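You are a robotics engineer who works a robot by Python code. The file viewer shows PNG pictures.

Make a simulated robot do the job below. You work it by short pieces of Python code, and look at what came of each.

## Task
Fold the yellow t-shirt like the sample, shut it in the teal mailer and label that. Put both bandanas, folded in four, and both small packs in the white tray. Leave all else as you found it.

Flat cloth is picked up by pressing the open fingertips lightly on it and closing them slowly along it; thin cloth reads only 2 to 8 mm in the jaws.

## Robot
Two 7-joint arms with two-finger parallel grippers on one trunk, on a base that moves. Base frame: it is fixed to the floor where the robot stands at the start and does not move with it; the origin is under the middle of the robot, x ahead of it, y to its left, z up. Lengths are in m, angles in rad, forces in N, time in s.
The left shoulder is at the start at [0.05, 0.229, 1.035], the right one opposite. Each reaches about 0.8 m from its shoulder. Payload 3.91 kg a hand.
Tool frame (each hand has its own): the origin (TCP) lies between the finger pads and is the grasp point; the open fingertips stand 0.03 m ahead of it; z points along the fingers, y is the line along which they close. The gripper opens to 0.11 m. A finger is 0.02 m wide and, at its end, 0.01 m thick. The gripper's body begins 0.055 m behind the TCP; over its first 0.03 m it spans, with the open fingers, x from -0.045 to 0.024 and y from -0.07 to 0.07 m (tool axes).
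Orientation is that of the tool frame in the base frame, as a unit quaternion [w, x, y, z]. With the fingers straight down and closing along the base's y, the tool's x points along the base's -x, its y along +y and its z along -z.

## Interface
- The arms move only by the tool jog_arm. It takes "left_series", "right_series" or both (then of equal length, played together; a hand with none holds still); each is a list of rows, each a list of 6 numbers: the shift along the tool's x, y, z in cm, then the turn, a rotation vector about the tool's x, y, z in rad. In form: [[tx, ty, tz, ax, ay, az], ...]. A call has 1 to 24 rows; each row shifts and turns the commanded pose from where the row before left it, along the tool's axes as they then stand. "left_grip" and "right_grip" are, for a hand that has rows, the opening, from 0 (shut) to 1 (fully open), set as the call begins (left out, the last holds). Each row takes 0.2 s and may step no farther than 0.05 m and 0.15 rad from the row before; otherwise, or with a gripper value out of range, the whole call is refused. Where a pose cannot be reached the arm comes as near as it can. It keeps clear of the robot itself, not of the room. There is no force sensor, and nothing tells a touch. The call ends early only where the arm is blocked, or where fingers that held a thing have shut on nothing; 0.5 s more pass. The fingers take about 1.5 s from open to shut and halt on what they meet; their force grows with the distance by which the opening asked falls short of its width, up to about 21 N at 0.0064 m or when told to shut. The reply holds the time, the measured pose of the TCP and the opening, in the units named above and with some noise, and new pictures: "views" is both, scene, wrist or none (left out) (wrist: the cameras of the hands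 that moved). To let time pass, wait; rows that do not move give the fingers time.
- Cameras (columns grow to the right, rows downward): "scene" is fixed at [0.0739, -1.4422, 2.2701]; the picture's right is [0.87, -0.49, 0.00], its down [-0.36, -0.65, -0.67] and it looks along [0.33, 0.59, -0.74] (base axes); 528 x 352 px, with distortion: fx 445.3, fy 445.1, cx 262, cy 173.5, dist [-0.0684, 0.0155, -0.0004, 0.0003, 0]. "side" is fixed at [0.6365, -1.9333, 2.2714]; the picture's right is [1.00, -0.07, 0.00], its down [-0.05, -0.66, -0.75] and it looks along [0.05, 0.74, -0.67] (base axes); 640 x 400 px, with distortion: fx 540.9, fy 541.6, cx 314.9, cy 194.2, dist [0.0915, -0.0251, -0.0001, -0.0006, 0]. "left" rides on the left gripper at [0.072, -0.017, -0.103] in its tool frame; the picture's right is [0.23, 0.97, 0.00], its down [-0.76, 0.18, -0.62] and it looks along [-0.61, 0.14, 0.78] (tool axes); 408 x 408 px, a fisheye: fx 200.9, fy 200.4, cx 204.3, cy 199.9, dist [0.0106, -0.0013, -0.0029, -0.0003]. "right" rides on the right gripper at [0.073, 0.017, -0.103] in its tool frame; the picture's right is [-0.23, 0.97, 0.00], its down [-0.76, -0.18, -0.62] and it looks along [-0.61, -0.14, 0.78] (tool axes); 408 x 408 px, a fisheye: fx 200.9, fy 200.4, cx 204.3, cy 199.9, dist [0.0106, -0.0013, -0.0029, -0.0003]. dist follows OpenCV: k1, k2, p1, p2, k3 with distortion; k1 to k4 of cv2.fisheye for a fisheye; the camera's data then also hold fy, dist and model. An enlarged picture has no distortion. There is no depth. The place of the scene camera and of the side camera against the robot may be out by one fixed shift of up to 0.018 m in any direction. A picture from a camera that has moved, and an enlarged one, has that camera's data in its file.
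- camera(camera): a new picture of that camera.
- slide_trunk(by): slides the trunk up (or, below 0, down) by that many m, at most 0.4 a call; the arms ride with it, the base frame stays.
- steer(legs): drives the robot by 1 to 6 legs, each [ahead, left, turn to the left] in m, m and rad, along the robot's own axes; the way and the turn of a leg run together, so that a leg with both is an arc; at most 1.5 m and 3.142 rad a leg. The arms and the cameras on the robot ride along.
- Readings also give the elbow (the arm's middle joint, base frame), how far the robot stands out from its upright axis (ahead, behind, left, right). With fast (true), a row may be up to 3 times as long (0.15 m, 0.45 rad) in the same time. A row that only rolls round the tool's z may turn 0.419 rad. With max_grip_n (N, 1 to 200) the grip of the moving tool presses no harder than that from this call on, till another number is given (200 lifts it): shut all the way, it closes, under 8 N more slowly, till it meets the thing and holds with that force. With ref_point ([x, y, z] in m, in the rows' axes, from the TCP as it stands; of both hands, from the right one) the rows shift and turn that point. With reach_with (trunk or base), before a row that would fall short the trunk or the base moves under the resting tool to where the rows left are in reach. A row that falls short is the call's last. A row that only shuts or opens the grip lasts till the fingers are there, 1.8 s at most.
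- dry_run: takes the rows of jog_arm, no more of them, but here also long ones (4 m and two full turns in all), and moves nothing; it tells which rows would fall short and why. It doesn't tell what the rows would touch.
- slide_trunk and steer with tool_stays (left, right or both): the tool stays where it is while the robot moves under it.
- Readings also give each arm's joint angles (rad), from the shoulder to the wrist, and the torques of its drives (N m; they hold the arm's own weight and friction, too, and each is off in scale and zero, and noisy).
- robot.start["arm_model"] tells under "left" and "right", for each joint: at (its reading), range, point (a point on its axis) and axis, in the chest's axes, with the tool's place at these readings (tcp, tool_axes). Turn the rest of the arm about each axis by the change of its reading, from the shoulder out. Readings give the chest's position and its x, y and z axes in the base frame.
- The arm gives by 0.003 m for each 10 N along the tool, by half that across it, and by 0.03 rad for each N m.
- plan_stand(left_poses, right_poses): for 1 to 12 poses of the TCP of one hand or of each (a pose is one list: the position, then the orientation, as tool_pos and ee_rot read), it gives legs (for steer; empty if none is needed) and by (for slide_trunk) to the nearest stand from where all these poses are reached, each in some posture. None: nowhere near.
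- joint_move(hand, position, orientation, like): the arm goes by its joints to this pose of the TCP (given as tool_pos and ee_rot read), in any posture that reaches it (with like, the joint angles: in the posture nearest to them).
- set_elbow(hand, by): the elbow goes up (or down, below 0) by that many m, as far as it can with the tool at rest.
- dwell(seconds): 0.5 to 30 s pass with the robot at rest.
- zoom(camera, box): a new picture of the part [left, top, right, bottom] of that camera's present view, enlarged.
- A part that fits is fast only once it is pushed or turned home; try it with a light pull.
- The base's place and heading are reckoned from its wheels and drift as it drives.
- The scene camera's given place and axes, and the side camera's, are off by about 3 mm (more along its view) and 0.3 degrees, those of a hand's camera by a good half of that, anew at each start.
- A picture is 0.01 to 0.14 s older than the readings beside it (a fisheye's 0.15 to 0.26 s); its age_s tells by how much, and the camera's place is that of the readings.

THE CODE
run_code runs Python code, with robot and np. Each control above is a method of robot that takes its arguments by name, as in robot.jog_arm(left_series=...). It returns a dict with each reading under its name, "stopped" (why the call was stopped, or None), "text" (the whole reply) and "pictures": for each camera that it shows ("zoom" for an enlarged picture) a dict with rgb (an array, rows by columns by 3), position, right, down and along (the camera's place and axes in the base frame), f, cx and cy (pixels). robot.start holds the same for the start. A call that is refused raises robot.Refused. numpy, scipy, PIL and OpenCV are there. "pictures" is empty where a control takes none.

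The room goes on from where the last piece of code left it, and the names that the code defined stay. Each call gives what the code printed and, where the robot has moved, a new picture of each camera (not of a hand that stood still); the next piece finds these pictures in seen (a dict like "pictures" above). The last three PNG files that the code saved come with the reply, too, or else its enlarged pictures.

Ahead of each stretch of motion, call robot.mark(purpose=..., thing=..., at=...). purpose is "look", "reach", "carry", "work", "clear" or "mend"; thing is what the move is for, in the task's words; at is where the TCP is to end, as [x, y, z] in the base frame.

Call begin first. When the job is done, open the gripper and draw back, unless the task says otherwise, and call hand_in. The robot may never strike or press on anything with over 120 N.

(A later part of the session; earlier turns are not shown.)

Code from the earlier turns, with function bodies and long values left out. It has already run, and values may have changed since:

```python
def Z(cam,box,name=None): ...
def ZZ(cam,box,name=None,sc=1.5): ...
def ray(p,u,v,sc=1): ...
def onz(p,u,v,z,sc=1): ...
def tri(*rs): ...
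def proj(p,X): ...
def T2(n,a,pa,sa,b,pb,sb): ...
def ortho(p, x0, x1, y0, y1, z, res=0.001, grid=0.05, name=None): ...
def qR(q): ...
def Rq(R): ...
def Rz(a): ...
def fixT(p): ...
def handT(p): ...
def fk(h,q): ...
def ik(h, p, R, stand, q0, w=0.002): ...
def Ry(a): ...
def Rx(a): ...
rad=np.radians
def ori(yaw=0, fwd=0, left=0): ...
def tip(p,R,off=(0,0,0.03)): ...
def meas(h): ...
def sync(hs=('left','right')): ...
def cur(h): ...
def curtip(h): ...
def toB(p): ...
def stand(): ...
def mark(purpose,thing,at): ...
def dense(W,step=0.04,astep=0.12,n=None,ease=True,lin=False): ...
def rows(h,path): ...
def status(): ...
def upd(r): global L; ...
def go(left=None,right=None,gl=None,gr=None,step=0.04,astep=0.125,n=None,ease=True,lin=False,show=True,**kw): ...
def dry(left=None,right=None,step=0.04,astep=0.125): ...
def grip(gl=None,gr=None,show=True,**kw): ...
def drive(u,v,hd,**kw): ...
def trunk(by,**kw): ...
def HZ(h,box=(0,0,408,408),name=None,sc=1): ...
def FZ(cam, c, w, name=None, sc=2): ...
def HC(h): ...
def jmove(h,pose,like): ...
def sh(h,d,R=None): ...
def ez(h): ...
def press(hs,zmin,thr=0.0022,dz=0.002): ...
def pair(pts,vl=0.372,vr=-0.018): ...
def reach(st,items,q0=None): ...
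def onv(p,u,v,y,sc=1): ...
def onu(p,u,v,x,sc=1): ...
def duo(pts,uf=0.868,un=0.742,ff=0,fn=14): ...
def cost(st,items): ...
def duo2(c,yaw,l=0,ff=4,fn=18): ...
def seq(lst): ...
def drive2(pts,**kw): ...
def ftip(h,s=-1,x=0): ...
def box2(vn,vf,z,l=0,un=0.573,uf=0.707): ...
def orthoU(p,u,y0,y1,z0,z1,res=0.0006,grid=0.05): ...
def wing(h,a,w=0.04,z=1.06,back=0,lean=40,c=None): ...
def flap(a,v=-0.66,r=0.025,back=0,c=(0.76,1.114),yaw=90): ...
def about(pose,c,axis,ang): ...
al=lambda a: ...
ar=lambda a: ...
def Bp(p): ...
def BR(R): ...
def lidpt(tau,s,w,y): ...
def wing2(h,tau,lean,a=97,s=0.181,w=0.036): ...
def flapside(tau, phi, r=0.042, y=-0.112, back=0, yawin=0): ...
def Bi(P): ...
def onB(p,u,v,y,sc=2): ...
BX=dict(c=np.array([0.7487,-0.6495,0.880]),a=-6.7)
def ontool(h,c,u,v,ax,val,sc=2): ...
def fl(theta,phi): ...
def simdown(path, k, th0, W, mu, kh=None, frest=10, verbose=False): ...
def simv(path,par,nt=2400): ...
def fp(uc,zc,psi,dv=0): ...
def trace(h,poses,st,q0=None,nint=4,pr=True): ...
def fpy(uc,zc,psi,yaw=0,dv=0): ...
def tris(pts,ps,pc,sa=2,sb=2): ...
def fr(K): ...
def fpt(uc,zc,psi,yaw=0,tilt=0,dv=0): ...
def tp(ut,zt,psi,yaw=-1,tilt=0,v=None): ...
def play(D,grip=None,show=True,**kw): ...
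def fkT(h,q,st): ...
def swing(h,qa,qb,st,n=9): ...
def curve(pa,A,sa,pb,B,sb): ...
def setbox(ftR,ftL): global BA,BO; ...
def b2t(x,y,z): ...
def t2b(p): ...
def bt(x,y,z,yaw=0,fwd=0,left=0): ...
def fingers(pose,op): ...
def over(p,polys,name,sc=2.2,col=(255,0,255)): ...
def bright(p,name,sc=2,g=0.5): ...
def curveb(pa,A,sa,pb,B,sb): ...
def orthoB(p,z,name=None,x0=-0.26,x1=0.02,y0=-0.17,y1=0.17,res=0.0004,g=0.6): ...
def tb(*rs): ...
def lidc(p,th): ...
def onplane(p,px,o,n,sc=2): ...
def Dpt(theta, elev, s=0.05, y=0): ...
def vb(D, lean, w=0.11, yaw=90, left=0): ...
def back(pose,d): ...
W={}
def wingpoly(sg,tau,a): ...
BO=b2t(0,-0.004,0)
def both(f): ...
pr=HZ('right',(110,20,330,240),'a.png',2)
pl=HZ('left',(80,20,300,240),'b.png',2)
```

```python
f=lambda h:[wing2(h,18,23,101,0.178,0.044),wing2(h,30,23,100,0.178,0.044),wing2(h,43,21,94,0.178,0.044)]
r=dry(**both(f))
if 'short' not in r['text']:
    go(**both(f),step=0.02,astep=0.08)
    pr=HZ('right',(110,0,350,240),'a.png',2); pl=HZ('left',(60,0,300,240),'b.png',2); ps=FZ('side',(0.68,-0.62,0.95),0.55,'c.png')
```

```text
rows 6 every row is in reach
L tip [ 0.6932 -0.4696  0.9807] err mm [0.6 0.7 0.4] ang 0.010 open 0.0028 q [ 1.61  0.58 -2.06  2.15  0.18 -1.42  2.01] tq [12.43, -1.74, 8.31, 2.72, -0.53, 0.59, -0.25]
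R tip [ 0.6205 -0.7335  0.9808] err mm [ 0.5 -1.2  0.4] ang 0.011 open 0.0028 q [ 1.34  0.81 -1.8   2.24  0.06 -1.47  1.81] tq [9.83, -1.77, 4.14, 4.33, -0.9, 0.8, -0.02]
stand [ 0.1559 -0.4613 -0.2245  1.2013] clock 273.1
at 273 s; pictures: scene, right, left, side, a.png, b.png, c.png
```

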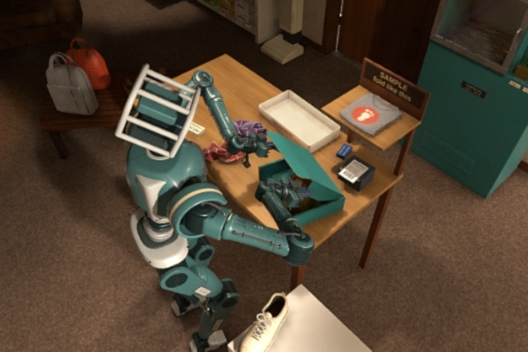

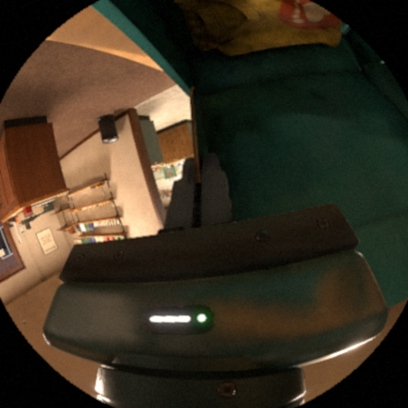

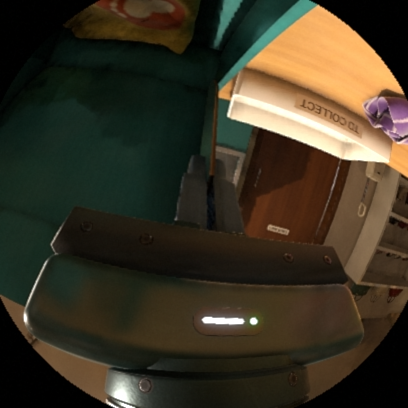

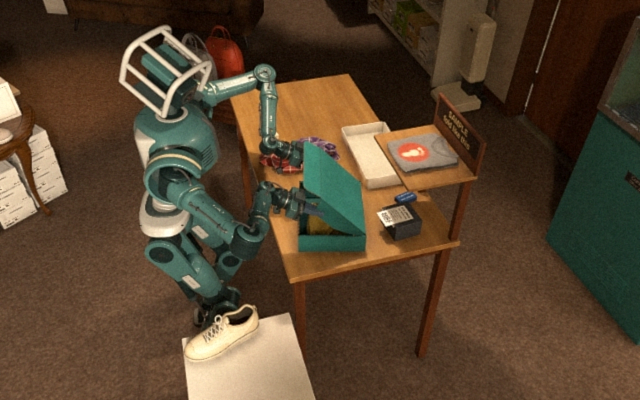

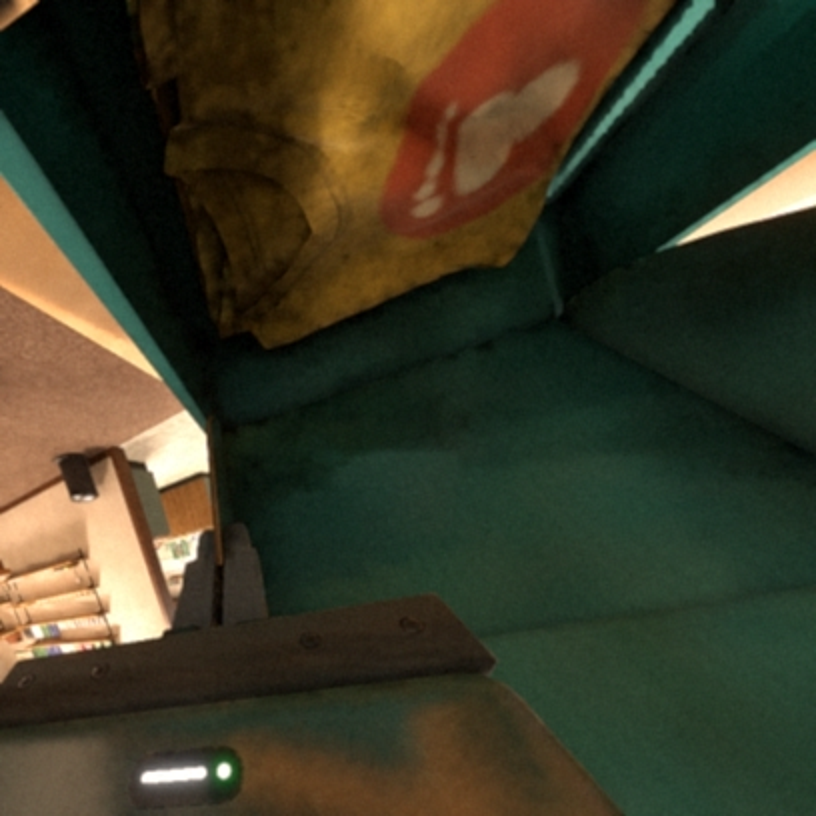

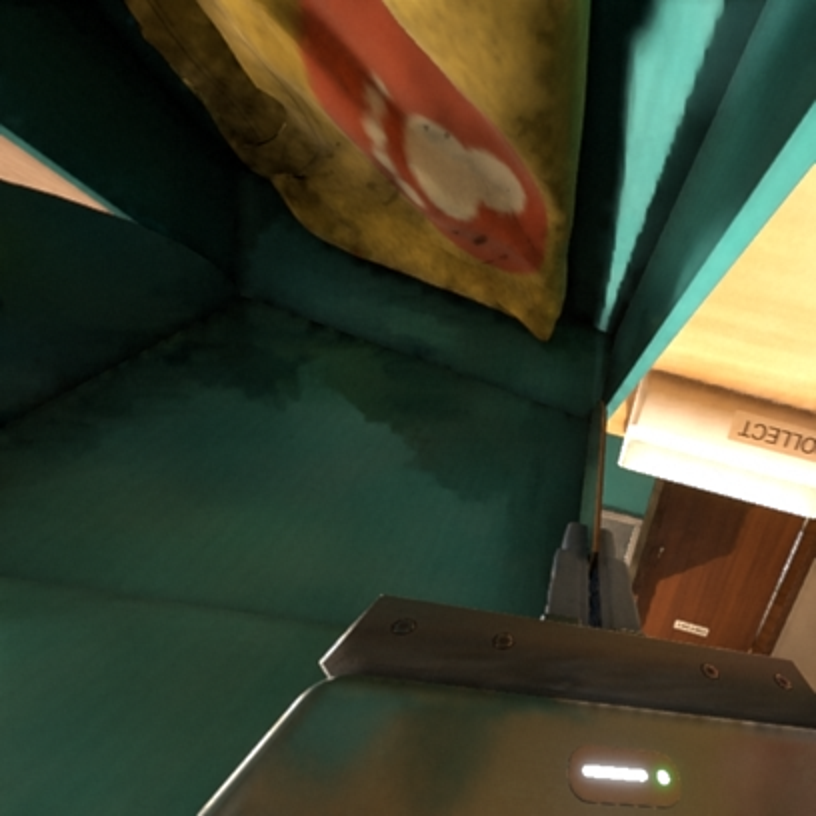

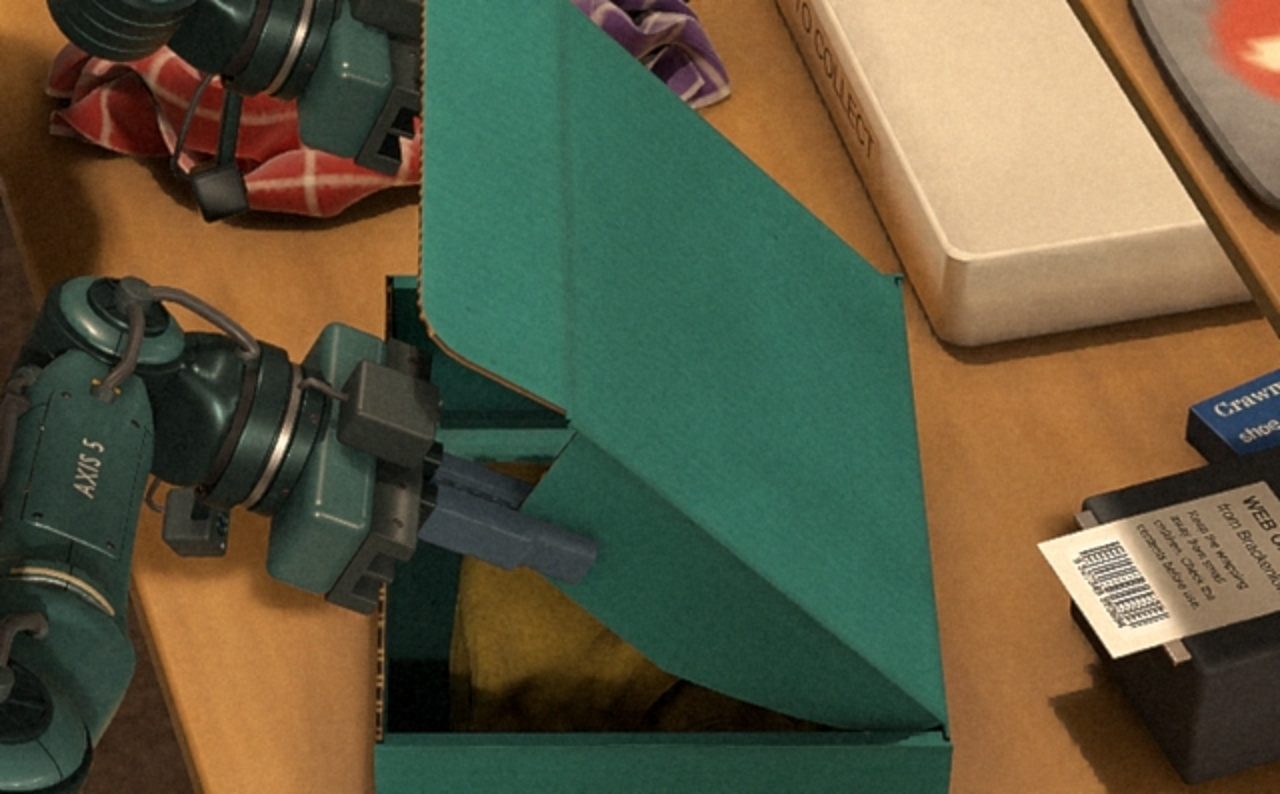

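```python
mark('clear','teal mailer',b2t(-0.25,-0.2,1.08))
go(**both(lambda h:[wing2(h,43,21,91,0.178,0.044)]),gl=0.028,gr=0.028,n=3,max_grip_n=200,show=False)
Lw=[back(wing2('left',43,21,91,0.178,0.044),0.055),bt(-0.21,0.21,1.01,-20,45),bt(-0.17,0.30,1.0,-70,25)]
Rw=[back(wing2('right',43,21,91,0.178,0.044),0.055),bt(-0.225,-0.20,1.03,20,50),bt(-0.23,-0.19,1.11,55,35)]
r=dry(left=Lw,right=Rw)
if 'short' not in r['text']:
    go(left=Lw,right=Rw,step=0.035)
    ps=FZ('side',(0.68,-0.62,0.97),0.6,'a.png'); pc=FZ('scene',(0.68,-0.62,0.97),0.6,'b.png')
```

```text
rows 14 right hand would fall short: row 4, 5, 7 (row 4: joint 4 at its end (1 is at the shoulder); short by 0.017 m and 0.07 rad; another posture of the arm reaches the last pose; with reach_with the robot looks for a place from which the rows are in reach)
at 274 s; pictures: scene, right, left, side
```

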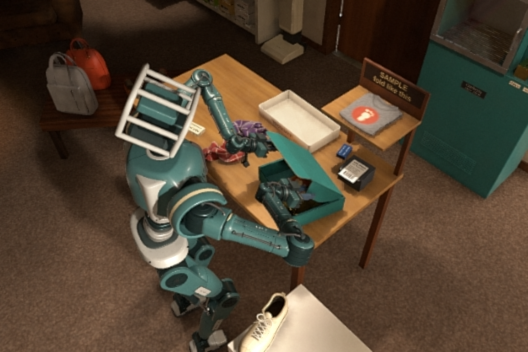

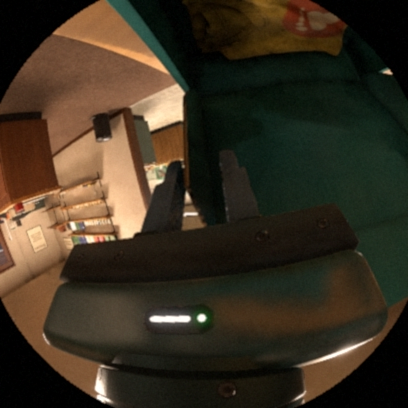

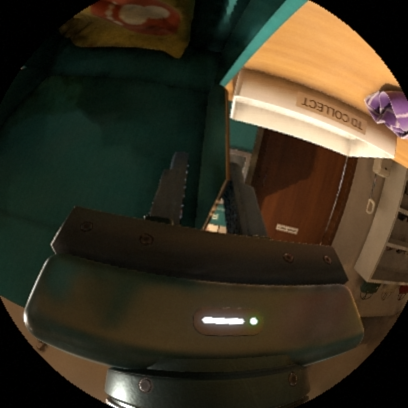

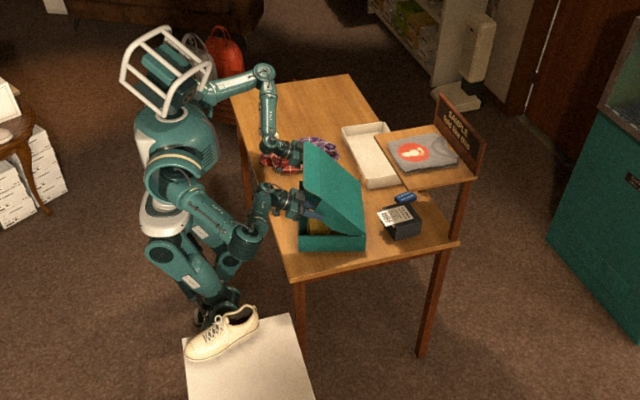

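```python
pr=HZ('right',(130,40,270,220)); bright(pr,'a.png',2,0.6); pl=HZ('left',(150,40,290,220)); bright(pl,'b.png',2,0.6); ps=FZ('side',(0.70,-0.76,0.93),0.25,'c.png'); status()
```

```text
L tip [ 0.6939 -0.4677  0.9793] err mm [ 0.7  0.3 -0.8] ang 0.007 open 0.0279 q [ 1.62  0.6  -2.08  2.15  0.17 -1.38  1.97] tq [13.77, 0.52, 8.56, 1.44, -0.55, -0.47, -0.02]
R tip [ 0.6192 -0.7343  0.9786] err mm [-0.   0.1 -1.6] ang 0.003 open 0.0276 q [ 1.34  0.83 -1.81  2.24  0.05 -1.44  1.76] tq [9.78, 0.26, 4.17, 2.98, -0.93, -0.07, 0.0]
stand [ 0.1559 -0.4613 -0.2245  1.2013] clock 273.9
at 274 s; pictures: a.png, b.png, c.png
```

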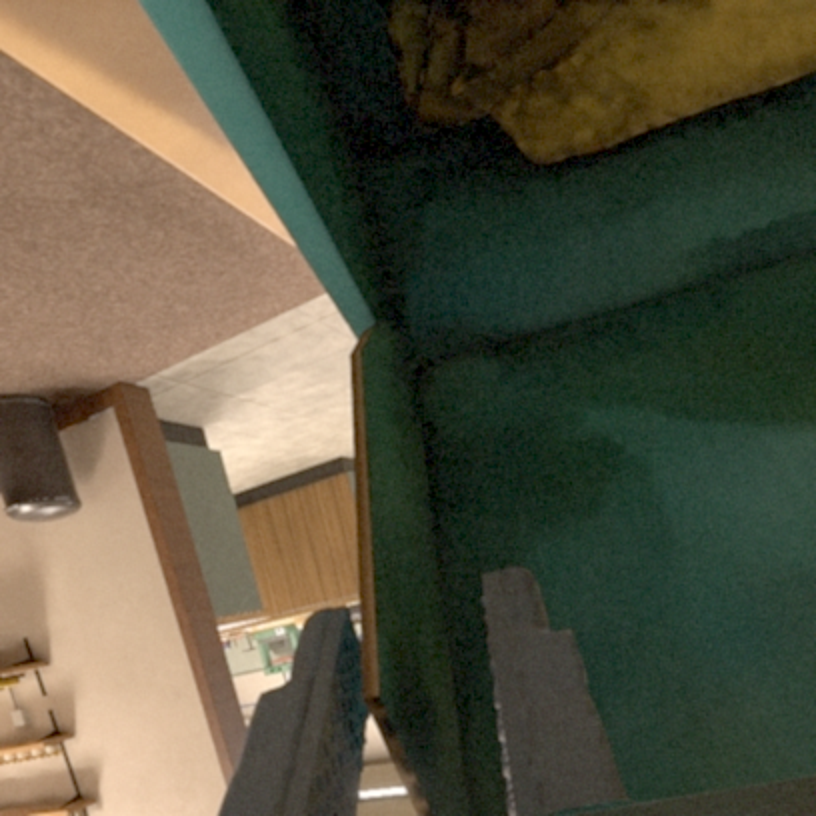

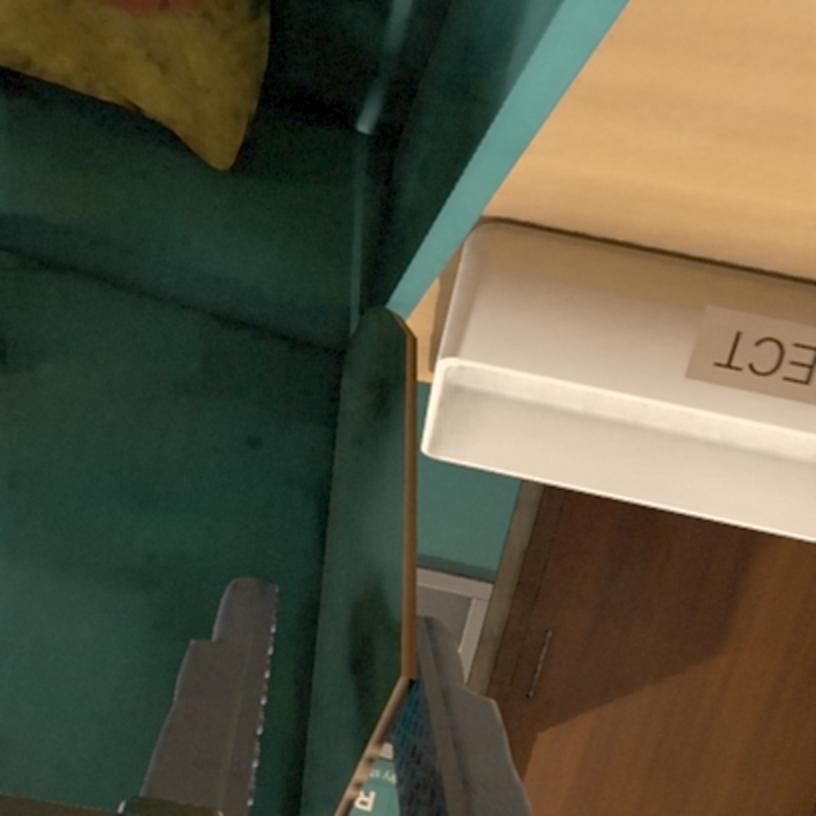

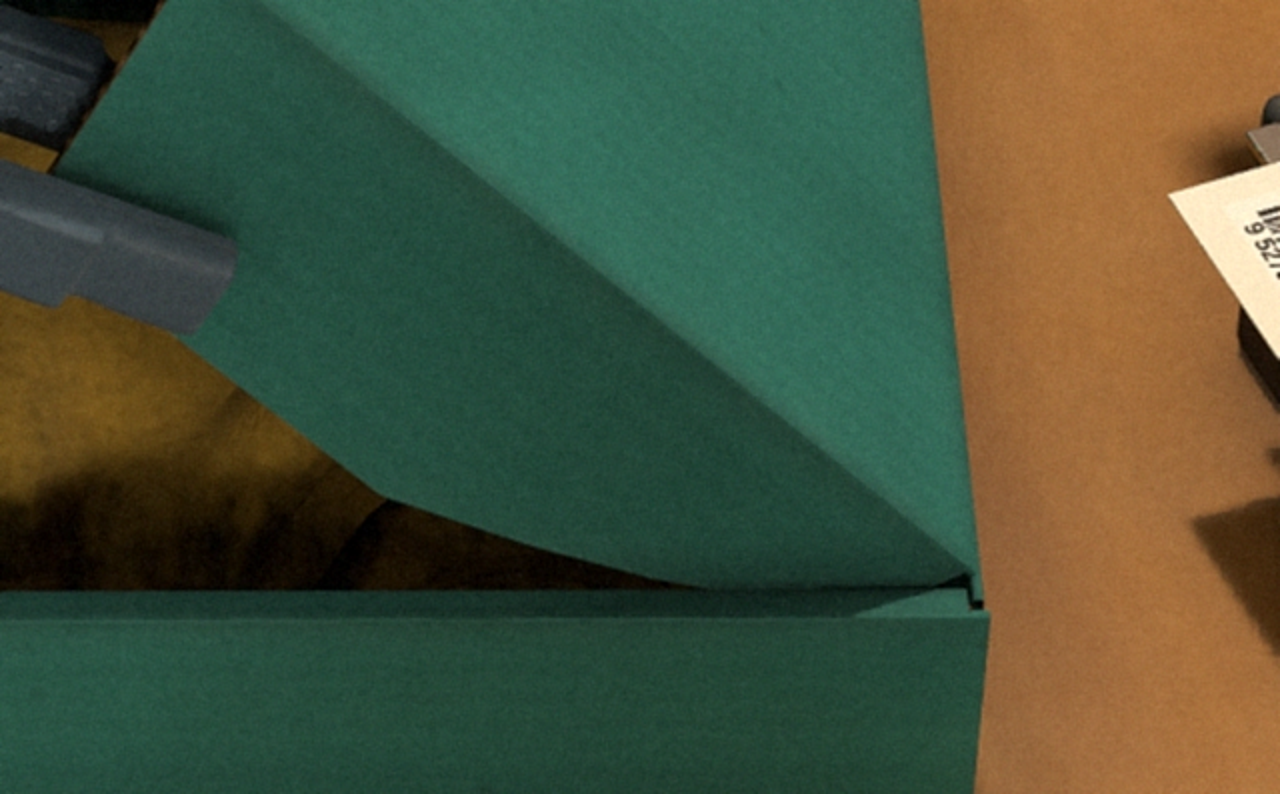

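```python
Lw=[back(wing2('left',43,21,91,0.178,0.044),0.042),bt(-0.195,0.215,1.005,-20,48),bt(-0.17,0.30,1.0,-70,25)]
Rw=[back(wing2('right',43,21,91,0.178,0.044),0.036),bt(-0.195,-0.215,1.0,10,46,-4),bt(-0.2,-0.22,1.10,50,28)]
trace('right',Rw,stand())
r=dry(left=Lw,right=Rw)
if 'short' not in r['text']:
    go(left=Lw,right=Rw,step=0.035)
    ps=FZ('side',(0.68,-0.62,0.97),0.6,'a.png'); pc=FZ('scene',(0.68,-0.62,0.97),0.6,'b.png')
```

```text
[ 0.588 -0.726  0.996] [ 1.36  0.84 -1.81  2.36  0.07 -1.55  1.76] 0.0000 elb [ 0.32 -0.96  1.15]
    [ 0.559 -0.797  1.   ] [ 1.57  1.11 -1.77  2.38  0.61 -1.34  1.27] 0.0000 elb [ 0.24 -0.99  1.2 ]
    [ 0.553 -0.801  1.1  ] [ 1.89  1.08 -1.61  2.16  1.39 -1.48  0.26] 0.0000 elb [ 0.25 -0.99  1.25]
rows 14 every row is in reach
L tip [ 0.7207 -0.3078  0.9996] err mm [ 0.3  0.1 -0.4] ang 0.006 open 0.0279 q [ 2.02  1.01 -2.14  1.95  1.38 -1.04 -0.28] tq [12.5, -4.05, 9.16, -0.53, -0.27, 0.09, 0.12]
R tip [ 0.5526 -0.8018  1.0987] err mm [-0.1 -1.  -1.3] ang 0.006 open 0.0276 q [ 1.94  1.1  -1.66  2.17  1.4  -1.46  0.24] tq [9.35, -3.59, 4.38, -0.58, -0.31, 0.09, -0.01]
stand [ 0.1559 -0.4613 -0.2245  1.2013] clock 277.2
at 277 s; pictures: scene, right, left, side, a.png, b.png
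```

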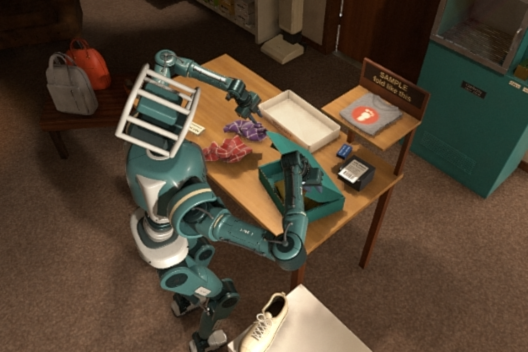

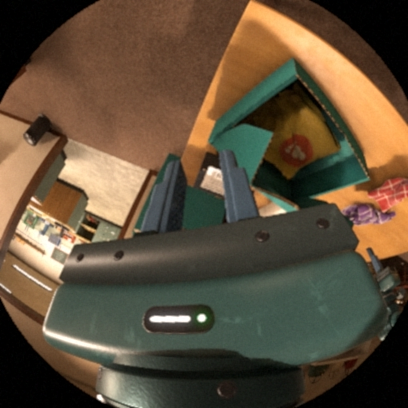

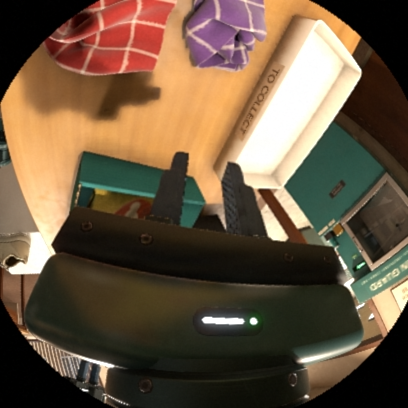

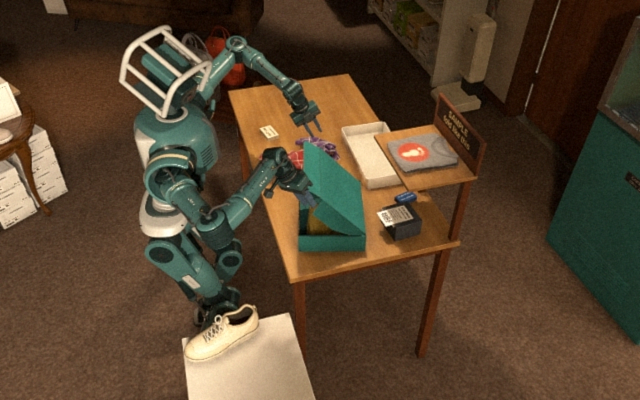

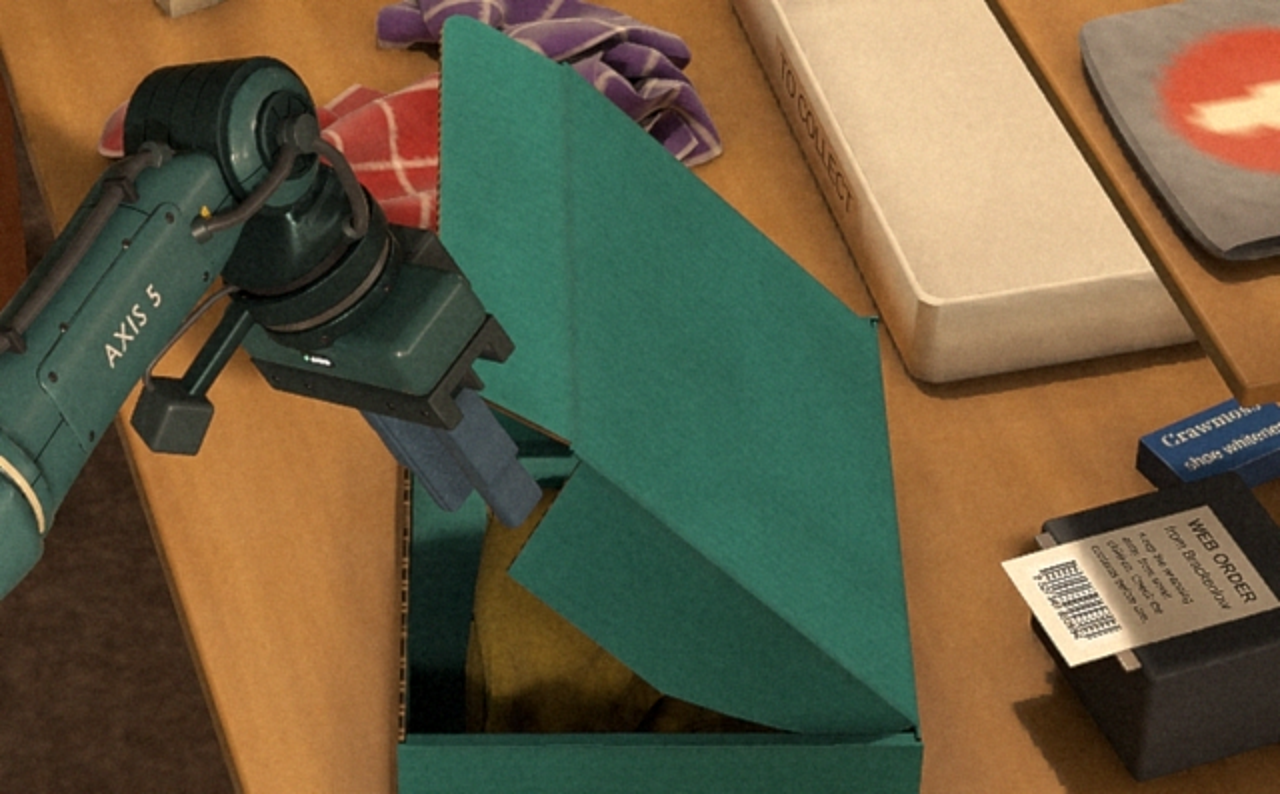

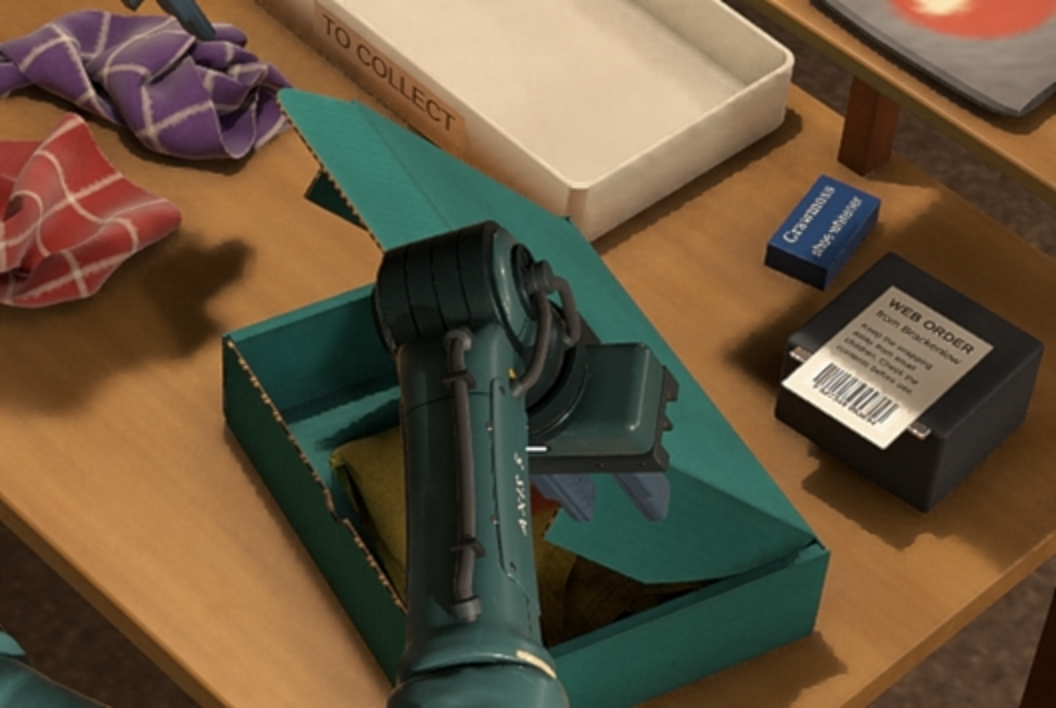

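```python
K=tris({'ftR':((399,743),(540,677)),'ftL':((404,318),(222,335)),'btR':((921,742),(829,551))},ps,pc) if 0 else None
for n,p,px in (('ftR',ps,(399,743)),('btR',ps,(921,742)),('btL',ps,(878,318)),('ftL',pc,(222,335)),('btR',pc,(829,551))): print(n,t2b(onz(p,*px,0.879,2)).round(4))
print('creaseL',tb(ray(ps,568,65,2),ray(pc,356,103,2)))
mark('reach','teal mailer',b2t(-0.15,0,1.1))
drive(0.20,-0.47,rad(-22))
Rw=[bt(-0.185,-0.12,1.145,75,26),vb(Dpt(47,33)+[0,0,0.025],22)]
Lw=[bt(-0.04,0.24,0.97,-125,18),bt(0.0,0.22,0.94,-165,15)]
r=dry(left=Lw,right=Rw)
if 'short' not in r['text']:
    go(left=Lw,right=Rw,gl=0.09,gr=0.11)
    pr=HZ('right',(60,20,350,260),'a.png',2); pl=HZ('left',(60,20,350,260),'b.png',2); ps=FZ('side',(0.68,-0.62,0.97),0.6,'c.png')
```

```text
ftR [-0.2402 -0.1487  0.879 ]
btR [ 0.0007 -0.151   0.879 ]
btL [0.0036 0.1513 0.879 ]
ftL [-0.2385  0.1548  0.879 ]
btR [ 0.0027 -0.1507  0.879 ]
creaseL (array([-0.1577,  0.1422,  1.0495]), np.float64(0.0003))
L tip [ 0.7811 -0.4091  0.999 ] err mm [0. 0. 0.] ang 0.000 open 0.0279 q [ 2.02  1.01 -2.14  1.95  1.37 -1.04 -0.28] tq [12.37, -3.26, 8.94, -0.94, -0.19, 0.2, -0.02]
R tip [ 0.536  -0.8691  1.0987] err mm [0. 0. 0.] ang 0.000 open 0.0276 q [ 1.94  1.1  -1.66  2.17  1.4  -1.46  0.25] tq [9.34, -3.67, 4.51, -0.41, -0.38, 0.16, 0.02]
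stand [ 0.2015 -0.4648 -0.3845  1.2014] clock 278.5
rows 14 every row is in reach
L tip [ 0.8631 -0.4316  0.9398] err mm [ 0.2 -1.3 -0.2] ang 0.004 open 0.0899 q [ 1.8   0.69 -2.12  1.37  1.65 -1.03 -2.11] tq [17.2, -0.23, 8.63, -1.47, -0.19, 0.3, 0.09]
R tip [ 0.6578 -0.6016  1.1268] err mm [-0.8  0.5  0.6] ang 0.004 open 0.11 q [ 1.95  0.16 -1.59  1.61  1.57 -1.51 -0.22] tq [12.51, 1.12, 4.77, -0.74, -0.41, 0.15, 0.08]
stand [ 0.2017 -0.4648 -0.3845  1.2016] clock 281.8
at 282 s; pictures: scene, right, left, side, a.png, b.png, c.png
```

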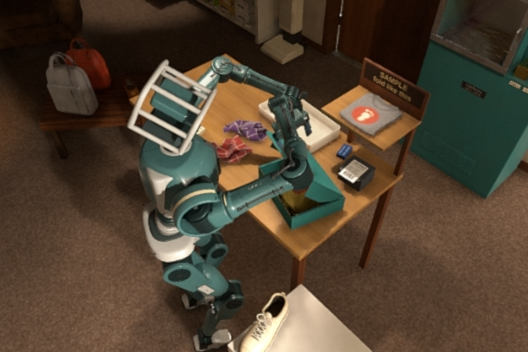

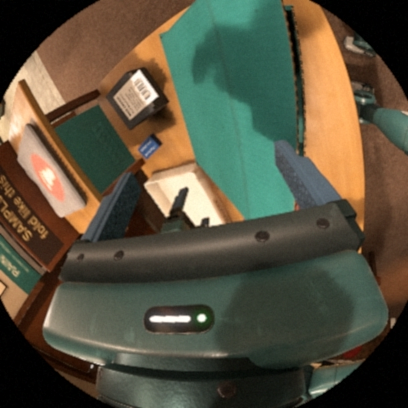

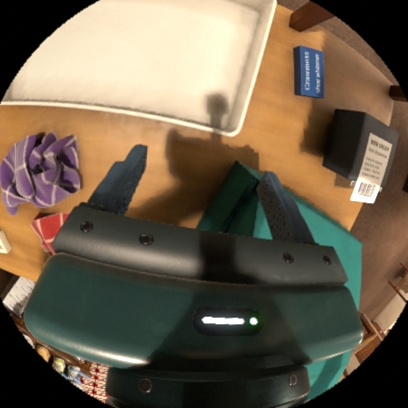

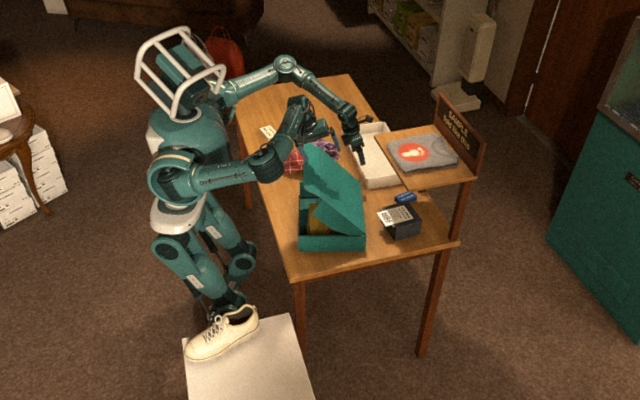

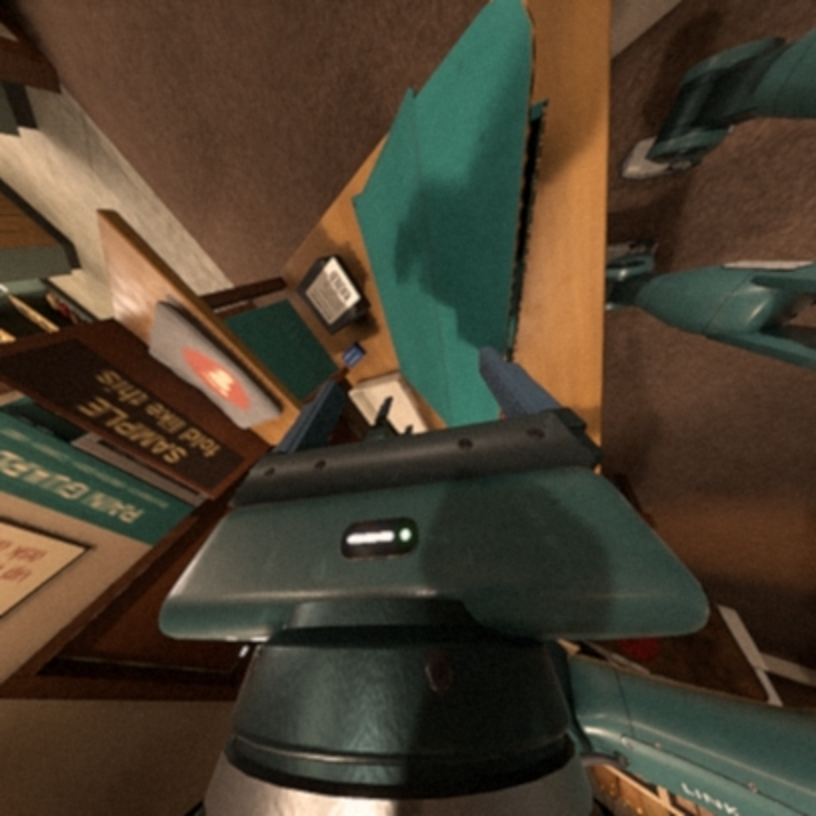

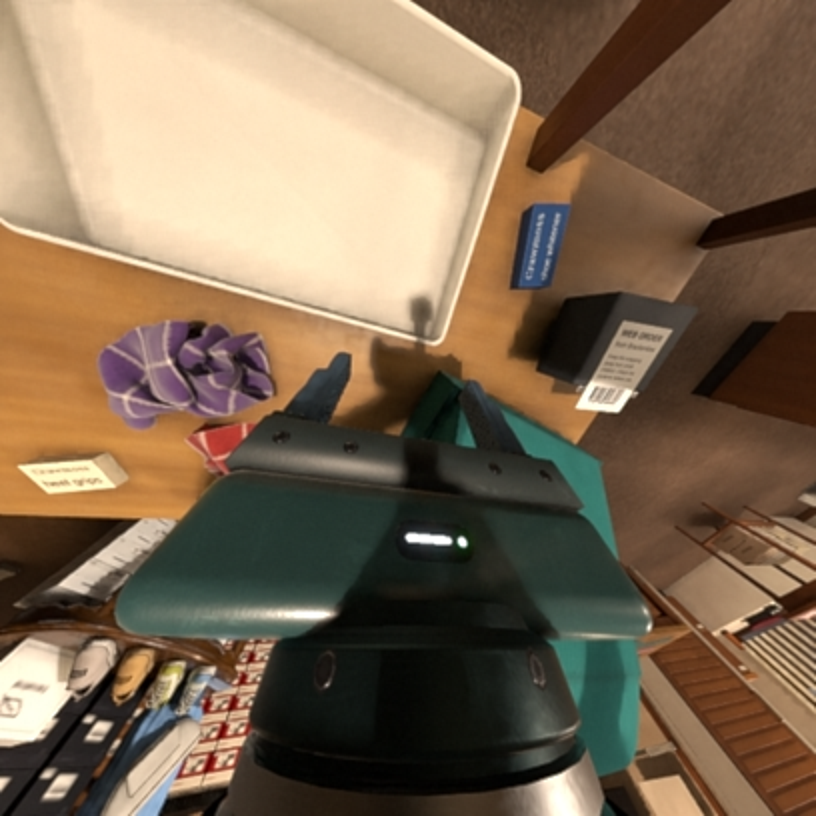

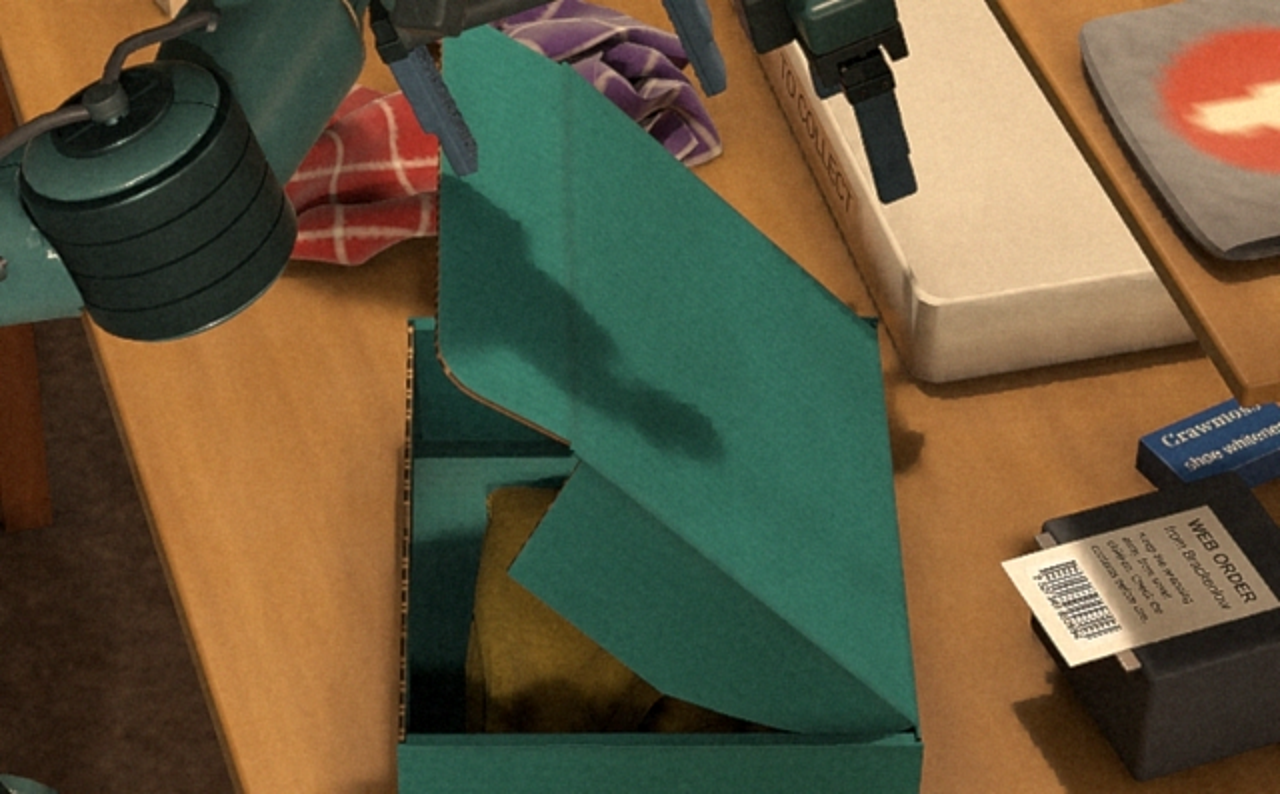

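```python
PL_tray=pl; PL_tray_sc=2
print('R cam: ftR',t2b(onz(pr,547,101,0.879,2)).round(4),'btR',t2b(onz(pr,352,198,0.879,2)).round(4),'creaseR',t2b(onz(pr,412,89,1.0495,2)).round(4))
print('L cam: back bottom L',t2b(onz(pl,440,371,0.801,2)).round(4),'creaseR',t2b(onz(pl,601,463,1.0495,2)).round(4))
print('label L cam',[onz(pl,*px,0.879,2).round(4) for px in ((576,409),(618,413),(672,327),(624,320))])
print('label side',[onz(ps,*px,0.879,2).round(4) for px in ((1003,562),(1070,665),(1281,602),(1208,507))])
over(ps,fingers(cur('right'),0.11)+fingers(cur('left'),0.09),'a.png',2)
pz=HZ('left',(215,140,295,220)); 
over(pz,[[b2t(0.002,0.151,0.801),b2t(0.002,0.151,0.879),b2t(0.002,-0.151,0.879),b2t(0.002,-0.151,0.801)]],'b.png',2)
```

```text
R cam: ftR [-0.2404 -0.1573  0.879 ] btR [ 0.0025 -0.16    0.879 ] creaseR [-0.16   -0.1463  1.0495]
L cam: back bottom L [0.0022 0.1437 0.801 ] creaseR [0.024  0.1829 1.0495]
label L cam [array([ 0.8419, -0.6822,  0.879 ]), array([ 0.846 , -0.7553,  0.879 ]), array([ 0.9604, -0.7438,  0.879 ]), array([ 0.9537, -0.6732,  0.879 ])]
label side [array([ 0.8442, -0.686 ,  0.879 ]), array([ 0.8492, -0.7604,  0.879 ]), array([ 0.9619, -0.749 ,  0.879 ]), array([ 0.9548, -0.6775,  0.879 ])]
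at 282 s; pictures: a.png, b.png
```

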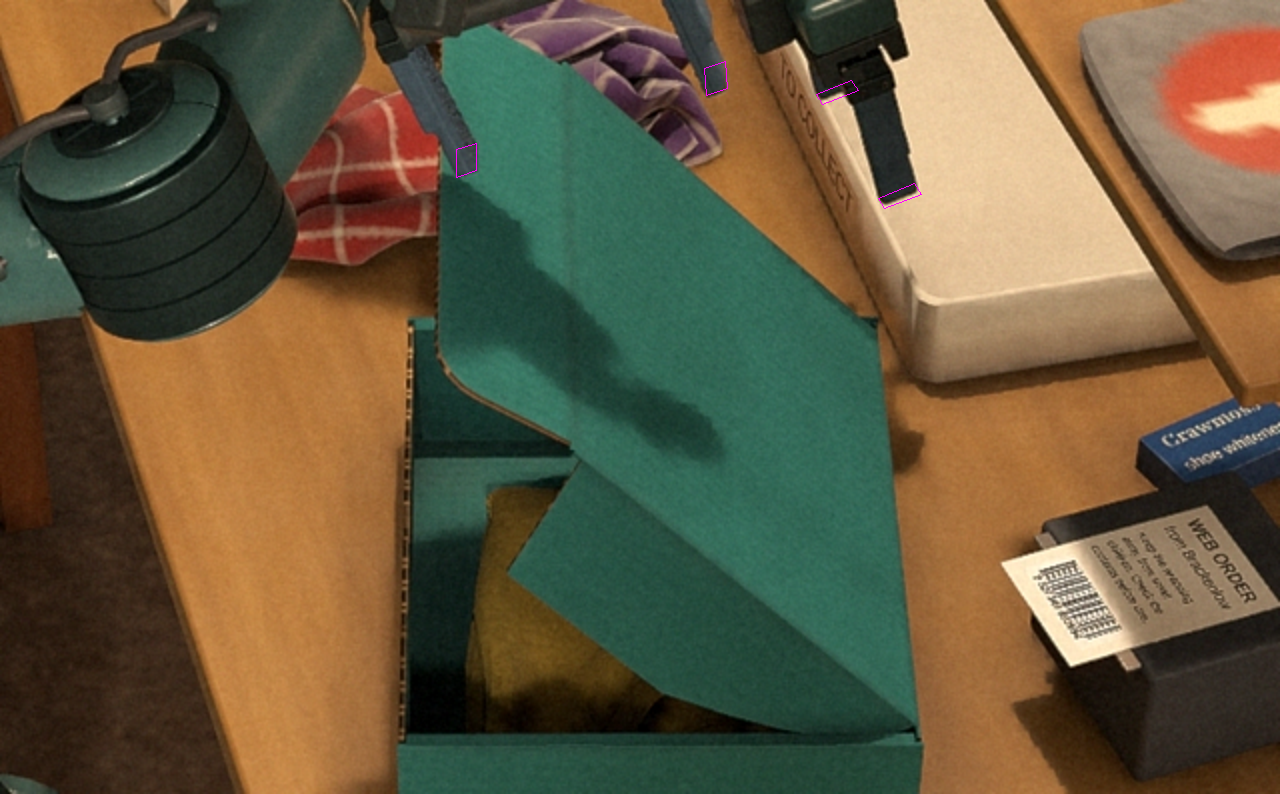

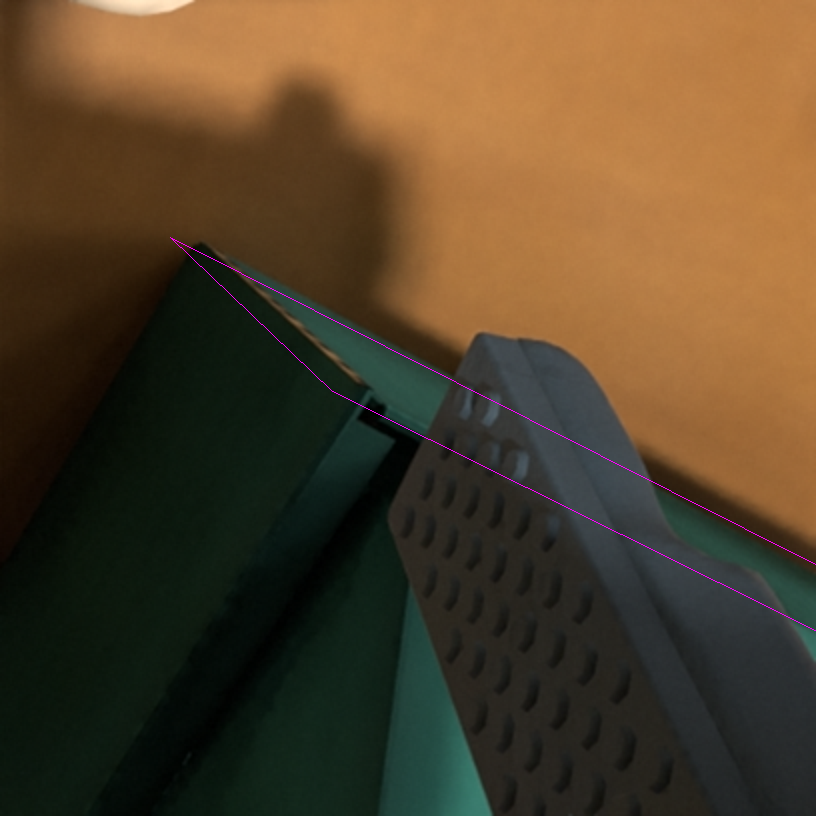

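```python
BO=b2t(0,-0.005,0); BX['c']=np.r_[BO[:2],0.880]
def push(theta,elev,lean,s=0.049,gap=0.0,w=0.11):
    D=Dpt(theta,elev,s); e=rad(elev); nrm=np.array([np.sin(e),0,np.cos(e)]); yv=np.array([np.cos(rad(lean)),0,np.sin(rad(lean))])
    pen=max(0,(0.008*yv)@nrm)
    return vb(D+nrm*(pen+gap),lean,w)
mark('work','teal mailer',push(3,-25,22)[0])
R1=[push(47,33,22,gap=0.003),push(38,17,22),push(27,3,22)]
R2=[push(17,-8,22),push(8,-17,22),push(2.5,-26,23)]
L2=[bt(0.008,0.15,0.897,-178,25),bt(0.015,0.05,0.895,-180,24),bt(0.029,0.0,0.885,-180,20)]
r=dry(right=R1+R2,left=[cur('left')]*3+L2)
if 'short' not in r['text']:
    go(right=R1,left=[bt(0.0,0.222,0.93,-168,18),bt(0.002,0.215,0.915,-172,22),bt(0.004,0.20,0.90,-175,25)],step=0.025,show=False)
    go(right=R2,left=L2,step=0.03)
    pr=HZ('right',(100,20,408,260),'a.png',2); pl=HZ('left',(60,60,350,260),'b.png',2); ps=FZ('side',(0.66,-0.62,0.9),0.45,'c.png')
```

```text
rows 11 every row is in reach
L tip [ 0.8294 -0.6547  0.8855] err mm [-1.3  0.3  0.5] ang 0.008 open 0.0899 q [ 1.54  0.09 -1.97  0.9   1.49 -1.03 -2.12] tq [19.42, 0.88, 6.52, -1.09, -0.29, 0.26, 0.09]
R tip [ 0.5815 -0.5852  0.8927] err mm [0.2 0.4 1.5] ang 0.002 open 0.1097 q [ 1.6   0.14 -1.96  1.94  1.04 -1.28  0.27] tq [10.53, -1.1, 3.53, 1.22, -0.06, -0.09, -0.02]
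stand [ 0.2017 -0.4648 -0.3845  1.2034] clock 285.9
at 286 s; pictures: scene, right, left, side, a.png, b.png, c.png
```

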